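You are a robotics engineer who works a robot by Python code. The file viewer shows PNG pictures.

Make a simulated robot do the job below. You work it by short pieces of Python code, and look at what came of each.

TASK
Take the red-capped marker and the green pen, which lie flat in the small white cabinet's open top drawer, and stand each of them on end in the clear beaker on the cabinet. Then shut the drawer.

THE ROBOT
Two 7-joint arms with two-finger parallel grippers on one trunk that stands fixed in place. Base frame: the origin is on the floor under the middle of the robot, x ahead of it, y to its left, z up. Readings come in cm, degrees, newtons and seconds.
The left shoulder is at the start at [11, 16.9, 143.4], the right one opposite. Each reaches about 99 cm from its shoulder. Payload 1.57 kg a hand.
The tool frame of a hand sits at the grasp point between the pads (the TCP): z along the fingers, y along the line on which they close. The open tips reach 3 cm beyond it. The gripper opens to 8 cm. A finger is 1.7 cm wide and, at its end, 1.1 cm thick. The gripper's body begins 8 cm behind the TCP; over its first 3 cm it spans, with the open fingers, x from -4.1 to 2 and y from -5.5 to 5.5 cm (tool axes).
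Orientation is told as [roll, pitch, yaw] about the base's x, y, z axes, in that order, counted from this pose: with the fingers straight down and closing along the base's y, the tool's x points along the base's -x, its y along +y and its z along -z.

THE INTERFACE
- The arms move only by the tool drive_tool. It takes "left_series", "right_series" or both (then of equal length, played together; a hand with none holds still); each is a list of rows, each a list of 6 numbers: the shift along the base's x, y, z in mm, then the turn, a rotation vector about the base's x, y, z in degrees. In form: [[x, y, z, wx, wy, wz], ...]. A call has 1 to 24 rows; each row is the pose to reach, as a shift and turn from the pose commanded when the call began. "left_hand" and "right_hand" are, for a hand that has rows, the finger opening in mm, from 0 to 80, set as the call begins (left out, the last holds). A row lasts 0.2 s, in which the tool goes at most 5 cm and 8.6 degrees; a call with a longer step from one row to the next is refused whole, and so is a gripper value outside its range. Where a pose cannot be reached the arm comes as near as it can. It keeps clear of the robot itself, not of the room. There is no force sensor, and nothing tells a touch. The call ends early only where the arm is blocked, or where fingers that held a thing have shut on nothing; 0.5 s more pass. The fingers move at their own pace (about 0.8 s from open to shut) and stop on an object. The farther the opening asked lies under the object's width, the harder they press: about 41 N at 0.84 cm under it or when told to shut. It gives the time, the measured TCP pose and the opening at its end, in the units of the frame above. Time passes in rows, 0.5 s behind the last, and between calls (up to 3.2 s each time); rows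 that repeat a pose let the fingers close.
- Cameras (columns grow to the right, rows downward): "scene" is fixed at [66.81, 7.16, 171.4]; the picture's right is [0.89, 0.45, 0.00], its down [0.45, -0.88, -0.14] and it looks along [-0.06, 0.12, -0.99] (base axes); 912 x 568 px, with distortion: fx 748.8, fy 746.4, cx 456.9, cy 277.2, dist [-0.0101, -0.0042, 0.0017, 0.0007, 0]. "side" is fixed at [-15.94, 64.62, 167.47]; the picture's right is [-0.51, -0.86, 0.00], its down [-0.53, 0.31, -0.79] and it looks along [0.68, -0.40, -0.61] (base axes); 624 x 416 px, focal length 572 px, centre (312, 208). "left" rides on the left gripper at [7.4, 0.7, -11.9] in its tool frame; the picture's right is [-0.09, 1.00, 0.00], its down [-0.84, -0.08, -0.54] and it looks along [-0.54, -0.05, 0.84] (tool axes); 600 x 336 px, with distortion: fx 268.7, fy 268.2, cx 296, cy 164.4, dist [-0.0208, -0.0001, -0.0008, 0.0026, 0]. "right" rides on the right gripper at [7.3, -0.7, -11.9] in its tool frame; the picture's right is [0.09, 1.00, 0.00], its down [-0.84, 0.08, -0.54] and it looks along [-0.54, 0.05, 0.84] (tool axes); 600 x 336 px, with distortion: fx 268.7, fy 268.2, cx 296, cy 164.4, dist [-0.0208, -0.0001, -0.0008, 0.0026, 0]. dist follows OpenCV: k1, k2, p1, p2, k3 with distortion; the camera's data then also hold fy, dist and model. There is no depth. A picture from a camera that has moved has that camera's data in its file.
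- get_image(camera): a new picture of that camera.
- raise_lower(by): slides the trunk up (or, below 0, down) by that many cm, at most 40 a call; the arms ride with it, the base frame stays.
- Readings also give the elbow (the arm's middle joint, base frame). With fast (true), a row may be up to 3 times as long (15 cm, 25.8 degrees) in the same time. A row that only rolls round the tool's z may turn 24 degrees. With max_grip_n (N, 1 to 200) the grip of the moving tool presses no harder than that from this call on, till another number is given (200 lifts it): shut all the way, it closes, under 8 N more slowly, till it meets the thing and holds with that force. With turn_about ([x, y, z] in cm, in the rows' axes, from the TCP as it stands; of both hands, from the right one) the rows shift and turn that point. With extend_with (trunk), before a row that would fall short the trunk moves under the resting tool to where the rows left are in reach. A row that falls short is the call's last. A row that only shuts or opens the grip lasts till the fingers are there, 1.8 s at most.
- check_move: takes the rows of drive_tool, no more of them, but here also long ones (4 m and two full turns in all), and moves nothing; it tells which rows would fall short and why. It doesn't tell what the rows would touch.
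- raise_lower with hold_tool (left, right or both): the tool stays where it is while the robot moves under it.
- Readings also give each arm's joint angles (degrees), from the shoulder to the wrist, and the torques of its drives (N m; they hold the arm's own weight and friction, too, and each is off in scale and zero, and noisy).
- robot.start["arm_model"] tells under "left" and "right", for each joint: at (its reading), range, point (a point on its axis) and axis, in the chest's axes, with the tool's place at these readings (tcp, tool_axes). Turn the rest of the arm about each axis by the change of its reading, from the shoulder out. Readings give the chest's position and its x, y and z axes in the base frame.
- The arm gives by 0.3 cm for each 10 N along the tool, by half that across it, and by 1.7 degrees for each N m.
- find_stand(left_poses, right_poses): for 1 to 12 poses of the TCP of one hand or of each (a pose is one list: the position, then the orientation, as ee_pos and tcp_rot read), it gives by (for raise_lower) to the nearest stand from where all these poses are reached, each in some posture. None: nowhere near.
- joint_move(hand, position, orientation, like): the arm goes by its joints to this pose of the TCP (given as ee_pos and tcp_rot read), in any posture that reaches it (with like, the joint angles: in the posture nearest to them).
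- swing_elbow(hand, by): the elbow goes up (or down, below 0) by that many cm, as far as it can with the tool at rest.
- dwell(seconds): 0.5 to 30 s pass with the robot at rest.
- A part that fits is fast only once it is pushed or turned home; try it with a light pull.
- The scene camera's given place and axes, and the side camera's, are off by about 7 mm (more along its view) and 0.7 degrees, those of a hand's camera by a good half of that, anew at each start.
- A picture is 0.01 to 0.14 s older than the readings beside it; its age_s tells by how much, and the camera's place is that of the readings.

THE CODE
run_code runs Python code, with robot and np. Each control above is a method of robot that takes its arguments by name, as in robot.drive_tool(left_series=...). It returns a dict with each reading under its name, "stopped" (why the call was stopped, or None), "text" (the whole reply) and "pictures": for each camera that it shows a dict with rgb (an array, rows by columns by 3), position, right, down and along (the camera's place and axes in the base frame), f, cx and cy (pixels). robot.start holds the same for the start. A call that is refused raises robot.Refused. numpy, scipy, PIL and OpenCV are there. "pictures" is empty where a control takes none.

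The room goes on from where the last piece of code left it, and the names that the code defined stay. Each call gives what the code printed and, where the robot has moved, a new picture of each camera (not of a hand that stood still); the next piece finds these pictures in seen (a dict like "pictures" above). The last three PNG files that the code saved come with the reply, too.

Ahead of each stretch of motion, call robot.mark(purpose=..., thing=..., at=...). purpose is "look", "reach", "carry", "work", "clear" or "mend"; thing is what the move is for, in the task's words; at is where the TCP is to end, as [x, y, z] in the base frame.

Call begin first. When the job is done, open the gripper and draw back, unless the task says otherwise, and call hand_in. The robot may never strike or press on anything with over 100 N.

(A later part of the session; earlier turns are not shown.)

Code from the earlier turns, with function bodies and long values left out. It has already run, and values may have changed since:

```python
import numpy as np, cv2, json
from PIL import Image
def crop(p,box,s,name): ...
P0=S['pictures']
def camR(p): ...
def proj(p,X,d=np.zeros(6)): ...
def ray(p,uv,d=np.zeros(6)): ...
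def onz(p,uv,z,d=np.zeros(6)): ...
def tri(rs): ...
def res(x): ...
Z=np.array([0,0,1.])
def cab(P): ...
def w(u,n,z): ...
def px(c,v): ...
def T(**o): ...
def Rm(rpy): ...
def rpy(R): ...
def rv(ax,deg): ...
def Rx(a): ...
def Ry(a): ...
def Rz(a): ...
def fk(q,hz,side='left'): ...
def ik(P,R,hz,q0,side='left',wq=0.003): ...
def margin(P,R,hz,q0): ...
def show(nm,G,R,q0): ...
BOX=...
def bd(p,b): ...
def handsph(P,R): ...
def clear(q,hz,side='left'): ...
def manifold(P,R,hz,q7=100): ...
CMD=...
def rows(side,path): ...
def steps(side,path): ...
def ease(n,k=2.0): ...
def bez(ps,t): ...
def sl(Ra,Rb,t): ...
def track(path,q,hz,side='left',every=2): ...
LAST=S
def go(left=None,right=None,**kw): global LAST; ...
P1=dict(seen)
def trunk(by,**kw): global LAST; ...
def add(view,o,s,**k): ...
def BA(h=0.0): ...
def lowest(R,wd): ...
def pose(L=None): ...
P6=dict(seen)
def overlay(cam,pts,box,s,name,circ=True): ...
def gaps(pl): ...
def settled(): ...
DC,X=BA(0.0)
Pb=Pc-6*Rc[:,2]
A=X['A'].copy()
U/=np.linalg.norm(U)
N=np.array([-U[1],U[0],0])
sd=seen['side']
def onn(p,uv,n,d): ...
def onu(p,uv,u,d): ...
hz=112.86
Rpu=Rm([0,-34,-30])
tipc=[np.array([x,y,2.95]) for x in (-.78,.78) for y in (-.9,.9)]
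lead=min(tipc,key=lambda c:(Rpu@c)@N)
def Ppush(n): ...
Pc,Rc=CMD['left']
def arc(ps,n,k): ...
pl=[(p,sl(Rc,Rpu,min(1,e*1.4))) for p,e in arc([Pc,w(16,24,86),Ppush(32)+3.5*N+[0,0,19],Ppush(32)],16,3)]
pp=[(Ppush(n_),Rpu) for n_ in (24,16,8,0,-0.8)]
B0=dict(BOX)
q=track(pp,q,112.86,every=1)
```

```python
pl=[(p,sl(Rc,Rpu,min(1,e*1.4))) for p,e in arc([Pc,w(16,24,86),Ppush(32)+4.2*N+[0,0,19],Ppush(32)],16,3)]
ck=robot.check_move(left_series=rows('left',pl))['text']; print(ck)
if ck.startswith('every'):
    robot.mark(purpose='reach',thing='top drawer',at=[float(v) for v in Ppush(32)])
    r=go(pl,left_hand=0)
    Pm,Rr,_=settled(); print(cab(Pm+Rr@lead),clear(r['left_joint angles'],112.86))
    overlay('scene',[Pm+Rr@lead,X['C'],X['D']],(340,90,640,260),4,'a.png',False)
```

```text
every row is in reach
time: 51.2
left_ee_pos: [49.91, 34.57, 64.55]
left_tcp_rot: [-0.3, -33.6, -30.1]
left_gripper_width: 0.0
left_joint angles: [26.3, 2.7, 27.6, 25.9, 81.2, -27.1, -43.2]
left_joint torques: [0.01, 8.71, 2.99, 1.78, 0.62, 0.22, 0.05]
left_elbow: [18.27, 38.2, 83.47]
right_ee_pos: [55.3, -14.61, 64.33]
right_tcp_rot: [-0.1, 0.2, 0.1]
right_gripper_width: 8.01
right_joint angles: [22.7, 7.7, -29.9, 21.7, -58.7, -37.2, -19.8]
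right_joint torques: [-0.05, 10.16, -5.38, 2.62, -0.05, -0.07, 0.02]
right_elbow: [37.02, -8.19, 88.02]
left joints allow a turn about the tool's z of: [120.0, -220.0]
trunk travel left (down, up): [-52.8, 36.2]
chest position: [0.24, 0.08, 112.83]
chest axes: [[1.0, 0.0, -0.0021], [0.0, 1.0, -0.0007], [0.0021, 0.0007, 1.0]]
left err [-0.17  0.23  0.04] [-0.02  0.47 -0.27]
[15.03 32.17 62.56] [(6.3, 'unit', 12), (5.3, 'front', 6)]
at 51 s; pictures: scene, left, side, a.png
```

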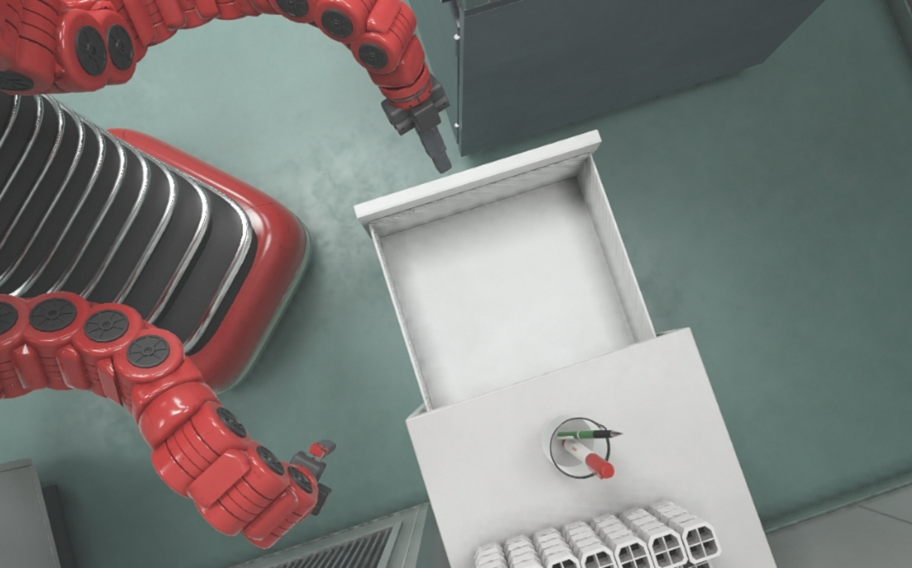

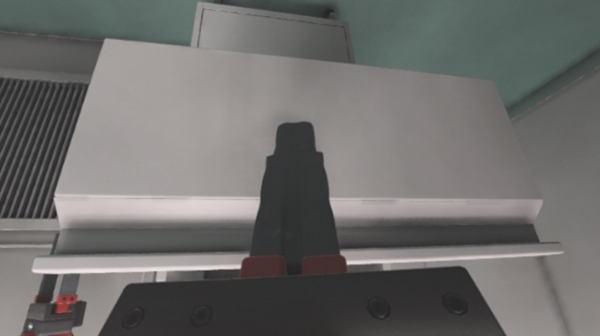

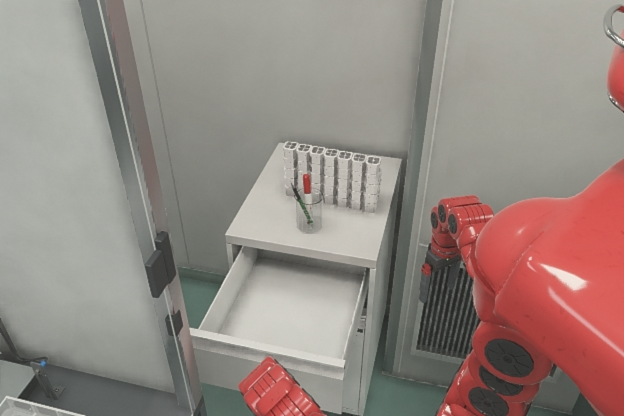

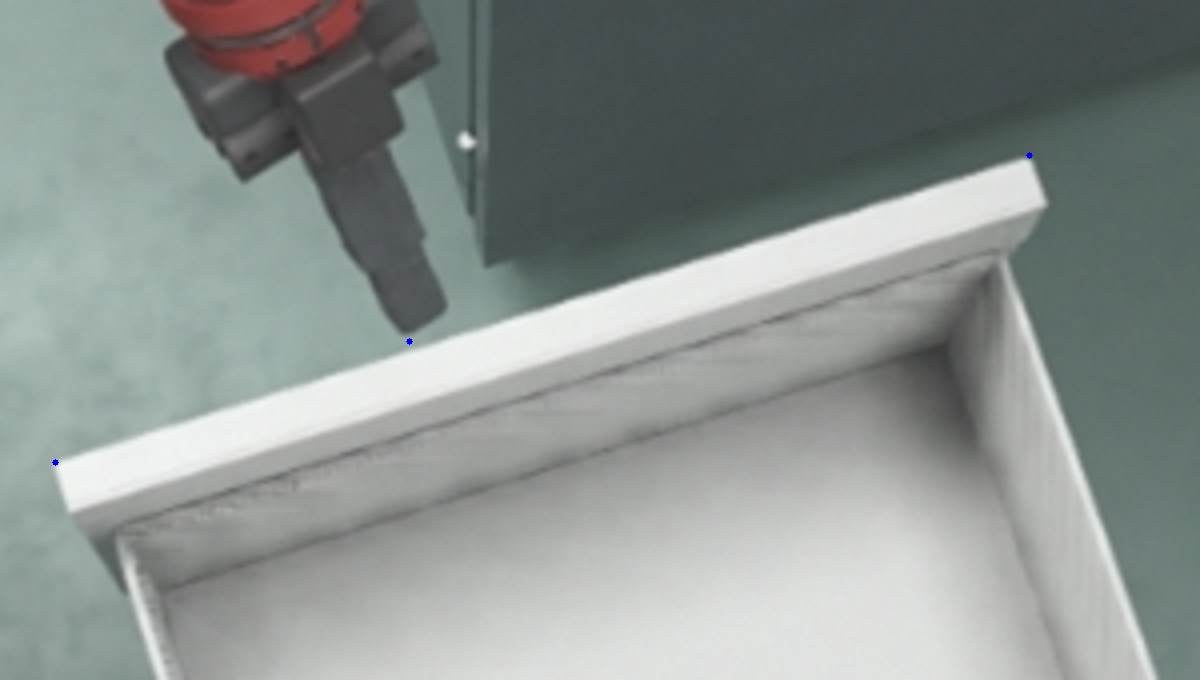

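```python
st=np.array([.5,.8,.9,1.1,1.5,1.9,2.2,2.2,2.2,2.2,2.2,2.2,2.2,2.1,1.9,1.6,1.3,1.0,.8,.6,.4,.25]); ns=32-np.cumsum(st)/st.sum()*32.25
pl=[(Ppush(n_),Rpu) for n_ in ns]
ck=robot.check_move(left_series=rows('left',pl))['text']; print(ck)
if ck.startswith('every'):
    robot.mark(purpose='work',thing='top drawer',at=[float(v) for v in pl[-1][0]])
    r=go(pl)
    Pm,Rr,_=settled(); print(cab(Pm+Rr@lead))
    overlay('scene',[Pm+Rr@lead,X['A'],X['B']],(390,290,710,500),4,'a.png')
    overlay('side',[],(200,160,400,360),5,'b.png',False); overlay('left',[],(0,0,600,336),2,'c.png',False)
```

```text
every row is in reach
time: 56.0
left_ee_pos: [72.62, 11.64, 64.29]
left_tcp_rot: [-0.3, -33.3, -29.9]
left_gripper_width: 0.0
left_joint angles: [-19.7, 12.4, 17.5, 14.9, 43.5, -23.8, -28.5]
left_joint torques: [-1.41, 20.72, 1.84, 7.93, 1.0, 2.97, 0.06]
left_elbow: [41.23, 20.51, 84.75]
right_ee_pos: [55.28, -14.54, 64.3]
right_tcp_rot: [-0.1, 0.1, 0.1]
right_gripper_width: 8.01
right_joint angles: [22.5, 7.7, -29.9, 21.8, -58.8, -37.2, -19.9]
right_joint torques: [0.41, 10.38, -5.36, 2.15, 0.02, -0.1, 0.12]
right_elbow: [36.91, -8.08, 88.16]
left joints allow a turn about the tool's z of: [140.0, -280.0]
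trunk travel left (down, up): [-52.8, 36.2]
chest position: [0.26, 0.05, 112.83]
chest axes: [[1.0, 0.0001, -0.0023], [-0.0001, 1.0, -0.0004], [0.0023, 0.0004, 1.0]]
left err [-0.19  0.18 -0.22] [ 0.13  0.73 -0.07]
[15.09  0.01 62.37]
at 56 s; pictures: scene, left, side, a.png, b.png, c.png
```

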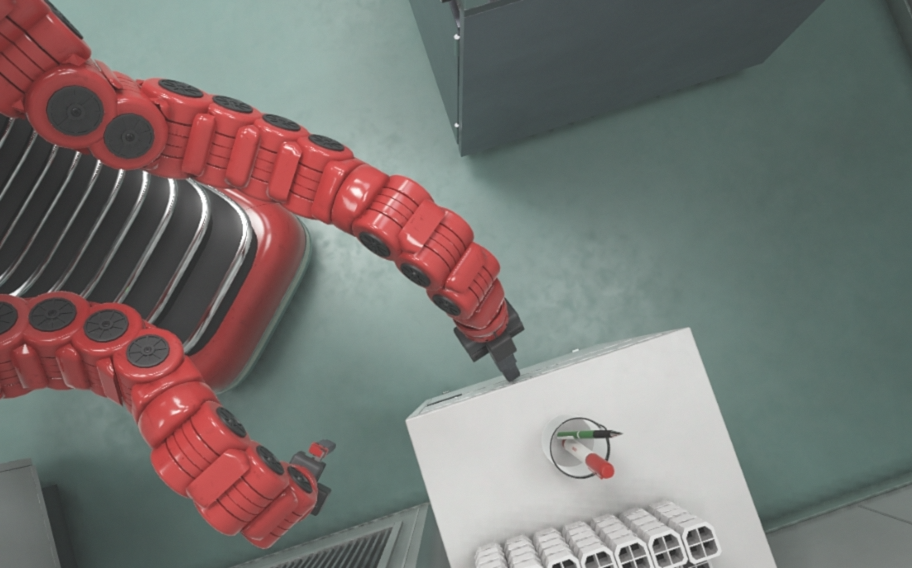

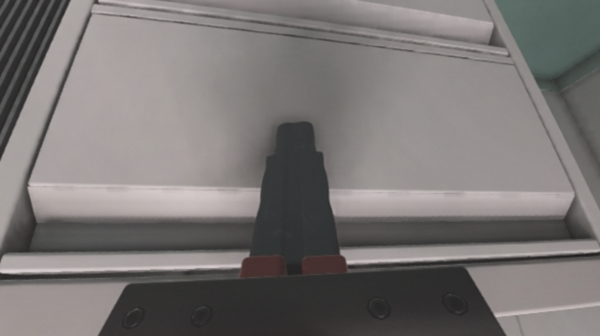

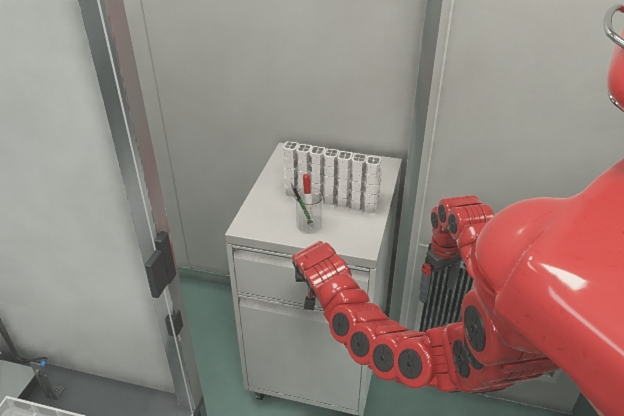

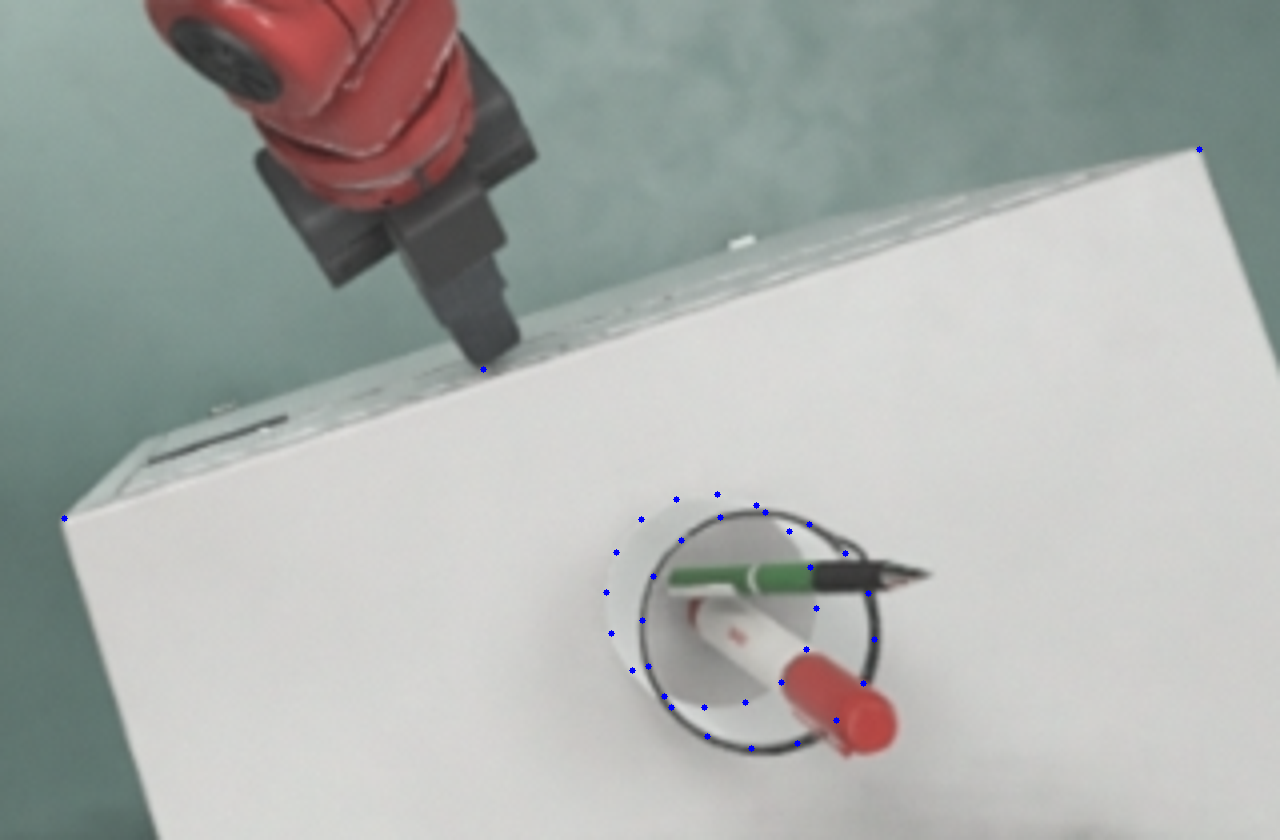

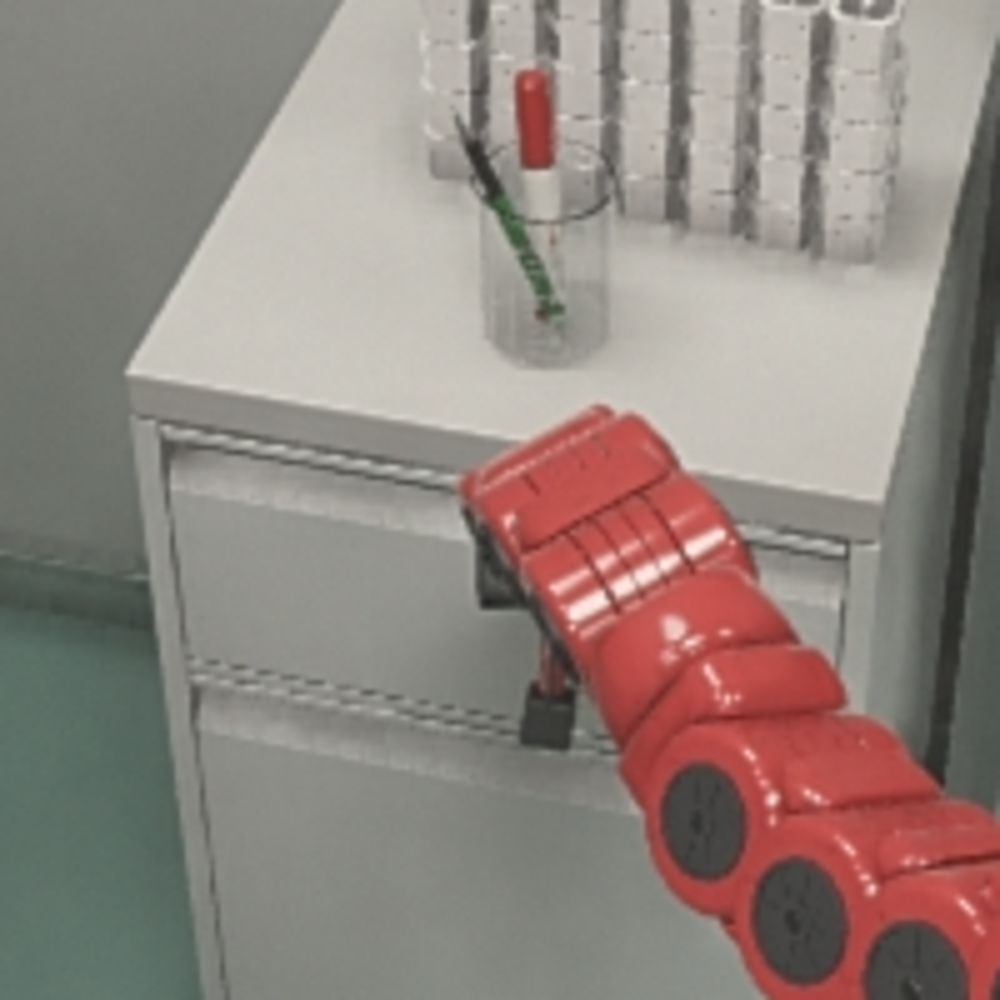

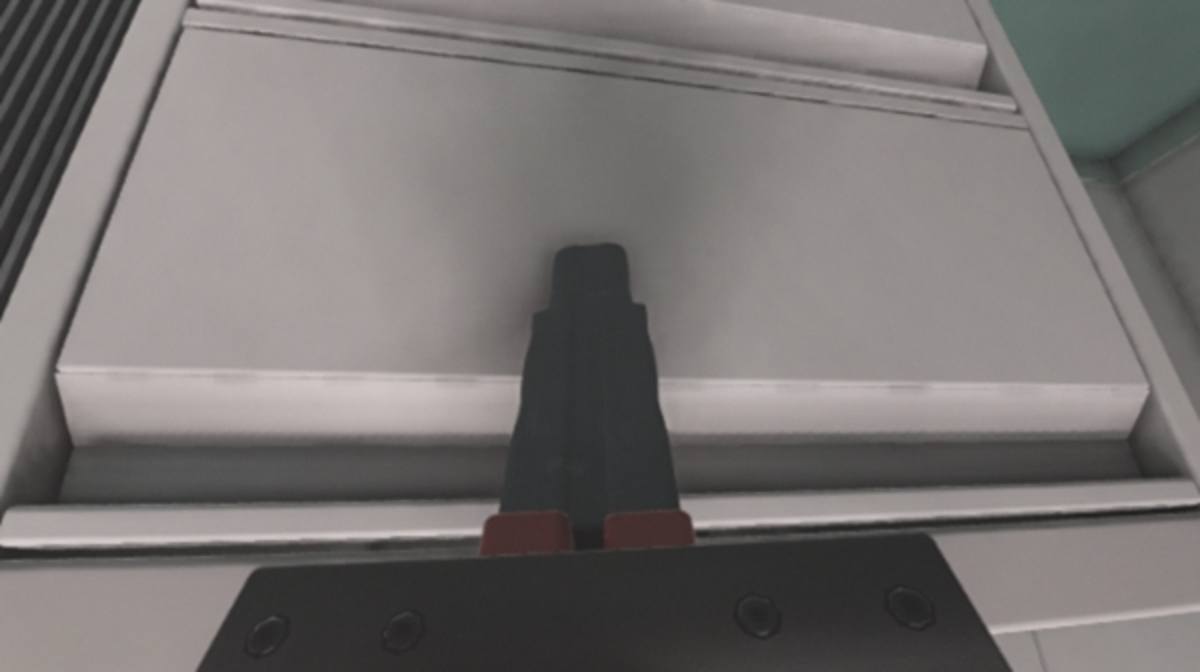

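```python
p=robot.get_image(camera='left')['pictures']['left']
# rectify the hand camera's picture onto the cabinet's front plane
us=np.arange(-2,41,0.03); zs=np.arange(73,42,-0.03)
UU,ZZ=np.meshgrid(us,zs); Q=np.r_[A[:2],0]+UU.reshape(-1,1)*U+ZZ.reshape(-1,1)*Z
uv=proj(p,Q,DC['left']).reshape(*UU.shape,2).astype(np.float32)-0.5
Image.fromarray(cv2.remap(p['rgb'],uv[...,0],uv[...,1],cv2.INTER_CUBIC)).save('a.png')
pr_=robot.get_image(camera='right')['pictures']['right']; crop(pr_,(370,130,560,336),6,'b.png')
crop(p,(470,10,600,290),5,'c.png')
```

```text
at 56 s; pictures: a.png, b.png, c.png
```

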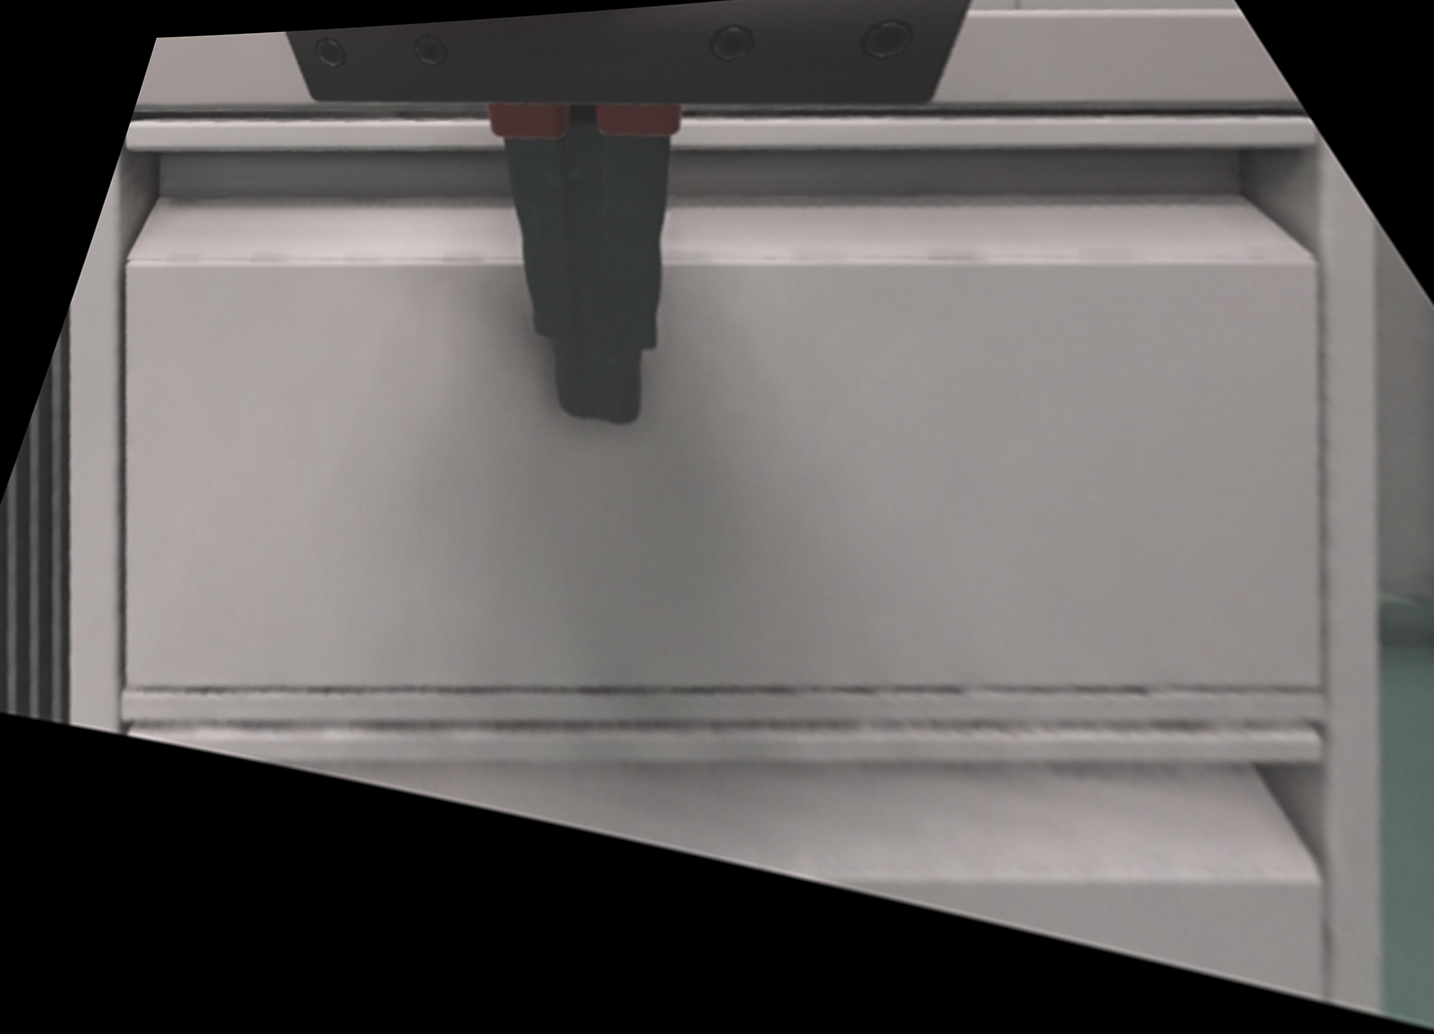

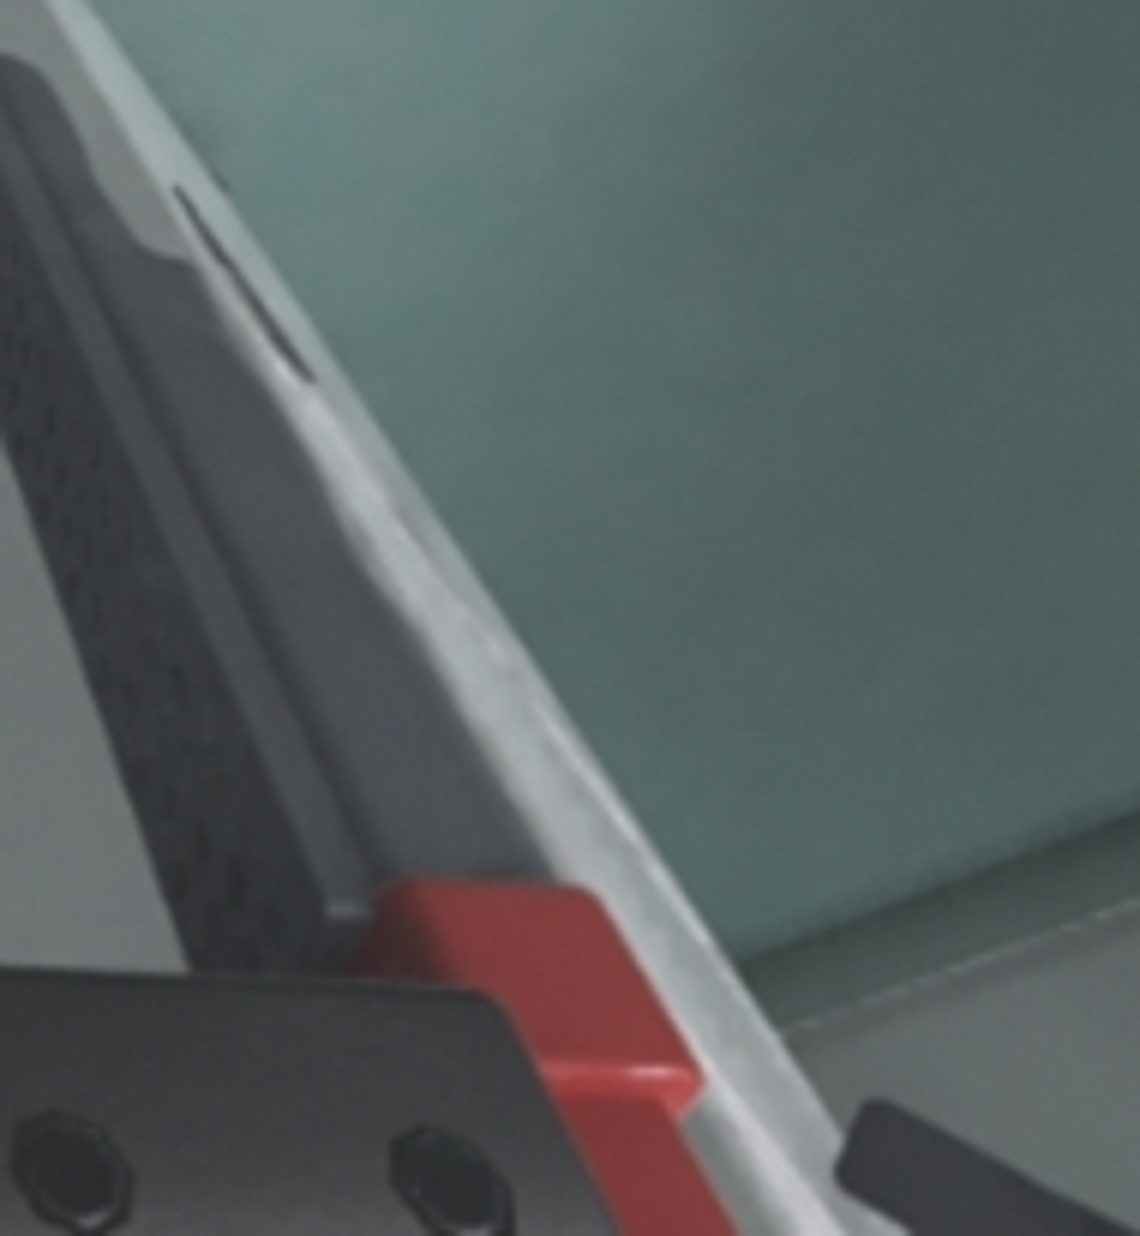

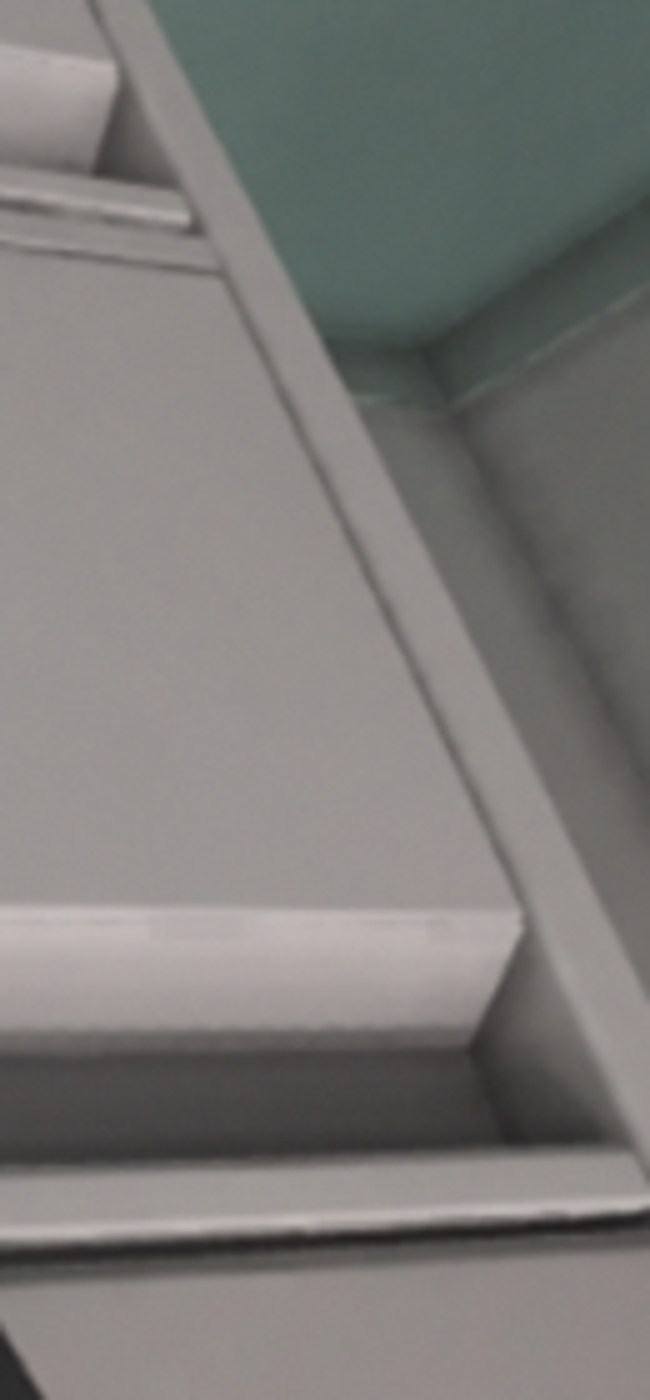

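```python
Pc,Rc=CMD['left']; Pb=Pc+14*N+[0,0,6]
pl=[(bez([Pc,Pc+7*N+[0,0,1],Pb],t),Rc) for t in (0.1,0.28,0.5,0.72,0.9,1)]
ck=robot.check_move(left_series=rows('left',pl))['text']; print(ck)
if ck.startswith('every'):
    robot.mark(purpose='clear',thing='top drawer',at=[float(v) for v in Pb])
    r=go(pl,left_hand=80)
    overlay('scene',[X['A'],X['B']],(390,290,740,568),3,'a.png')
    overlay('side',[],(200,130,410,360),4,'b.png',False)
```

```text
every row is in reach
time: 57.7
left_ee_pos: [62.92, 21.37, 70.33]
left_tcp_rot: [0.3, -33.9, -30.1]
left_gripper_width: 8.0
left_joint angles: [2.0, 7.0, 23.7, 25.5, 63.6, -28.9, -19.4]
left_joint torques: [0.52, 11.0, 2.45, 2.71, 0.39, 0.48, 0.0]
left_elbow: [32.25, 31.39, 85.72]
right_ee_pos: [55.32, -14.57, 64.29]
right_tcp_rot: [-0.1, 0.2, 0.1]
right_gripper_width: 8.01
right_joint angles: [22.6, 7.7, -29.9, 21.8, -58.7, -37.2, -19.9]
right_joint torques: [-0.25, 9.53, -5.23, 2.03, -0.08, -0.16, 0.12]
right_elbow: [36.6, -8.21, 87.83]
left joints allow a turn about the tool's z of: [150.0, -240.0]
trunk travel left (down, up): [-52.8, 36.2]
chest position: [0.29, 0.05, 112.8]
chest axes: [[1.0, -0.0001, -0.0025], [0.0001, 1.0, -0.0005], [0.0025, 0.0005, 1.0]]
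left err [-0.02 -0.02 -0.18] [ 0.27 -0.04  0.07]
at 58 s; pictures: scene, left, side, a.png, b.png
```

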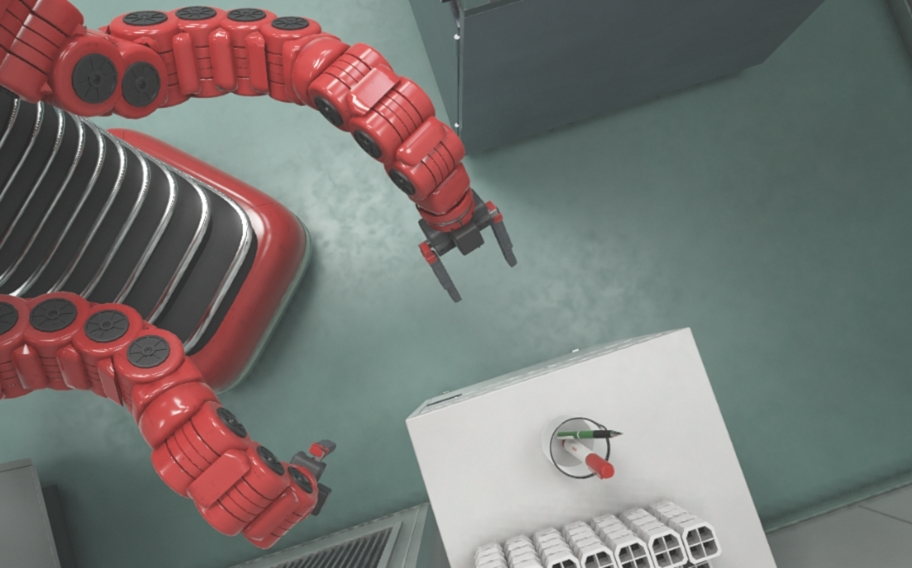

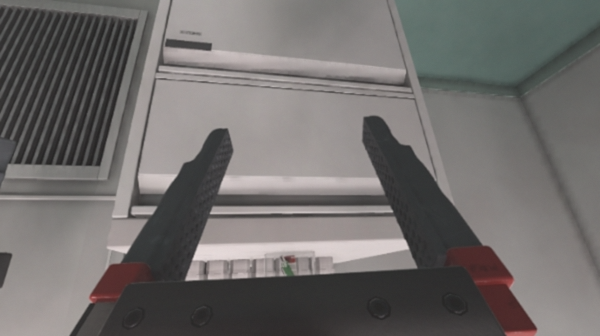

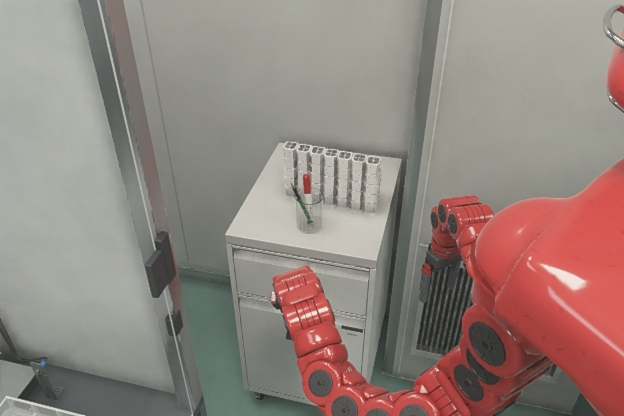

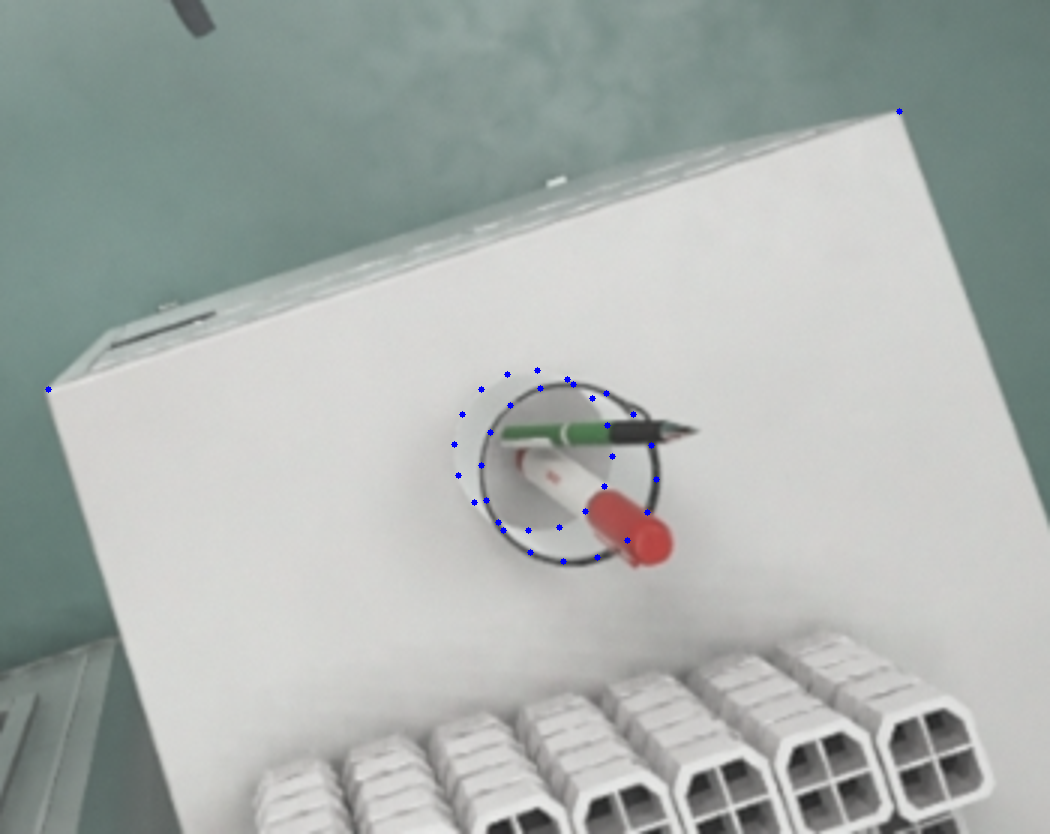

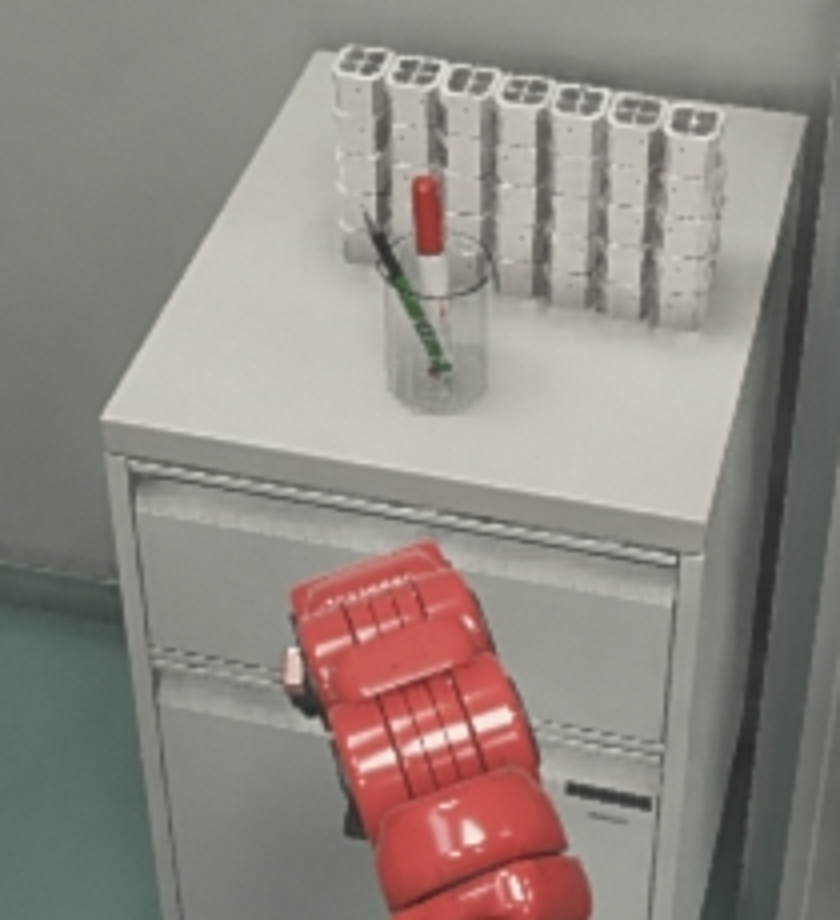

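Request:
hand_in()

```text
Handed in.
```

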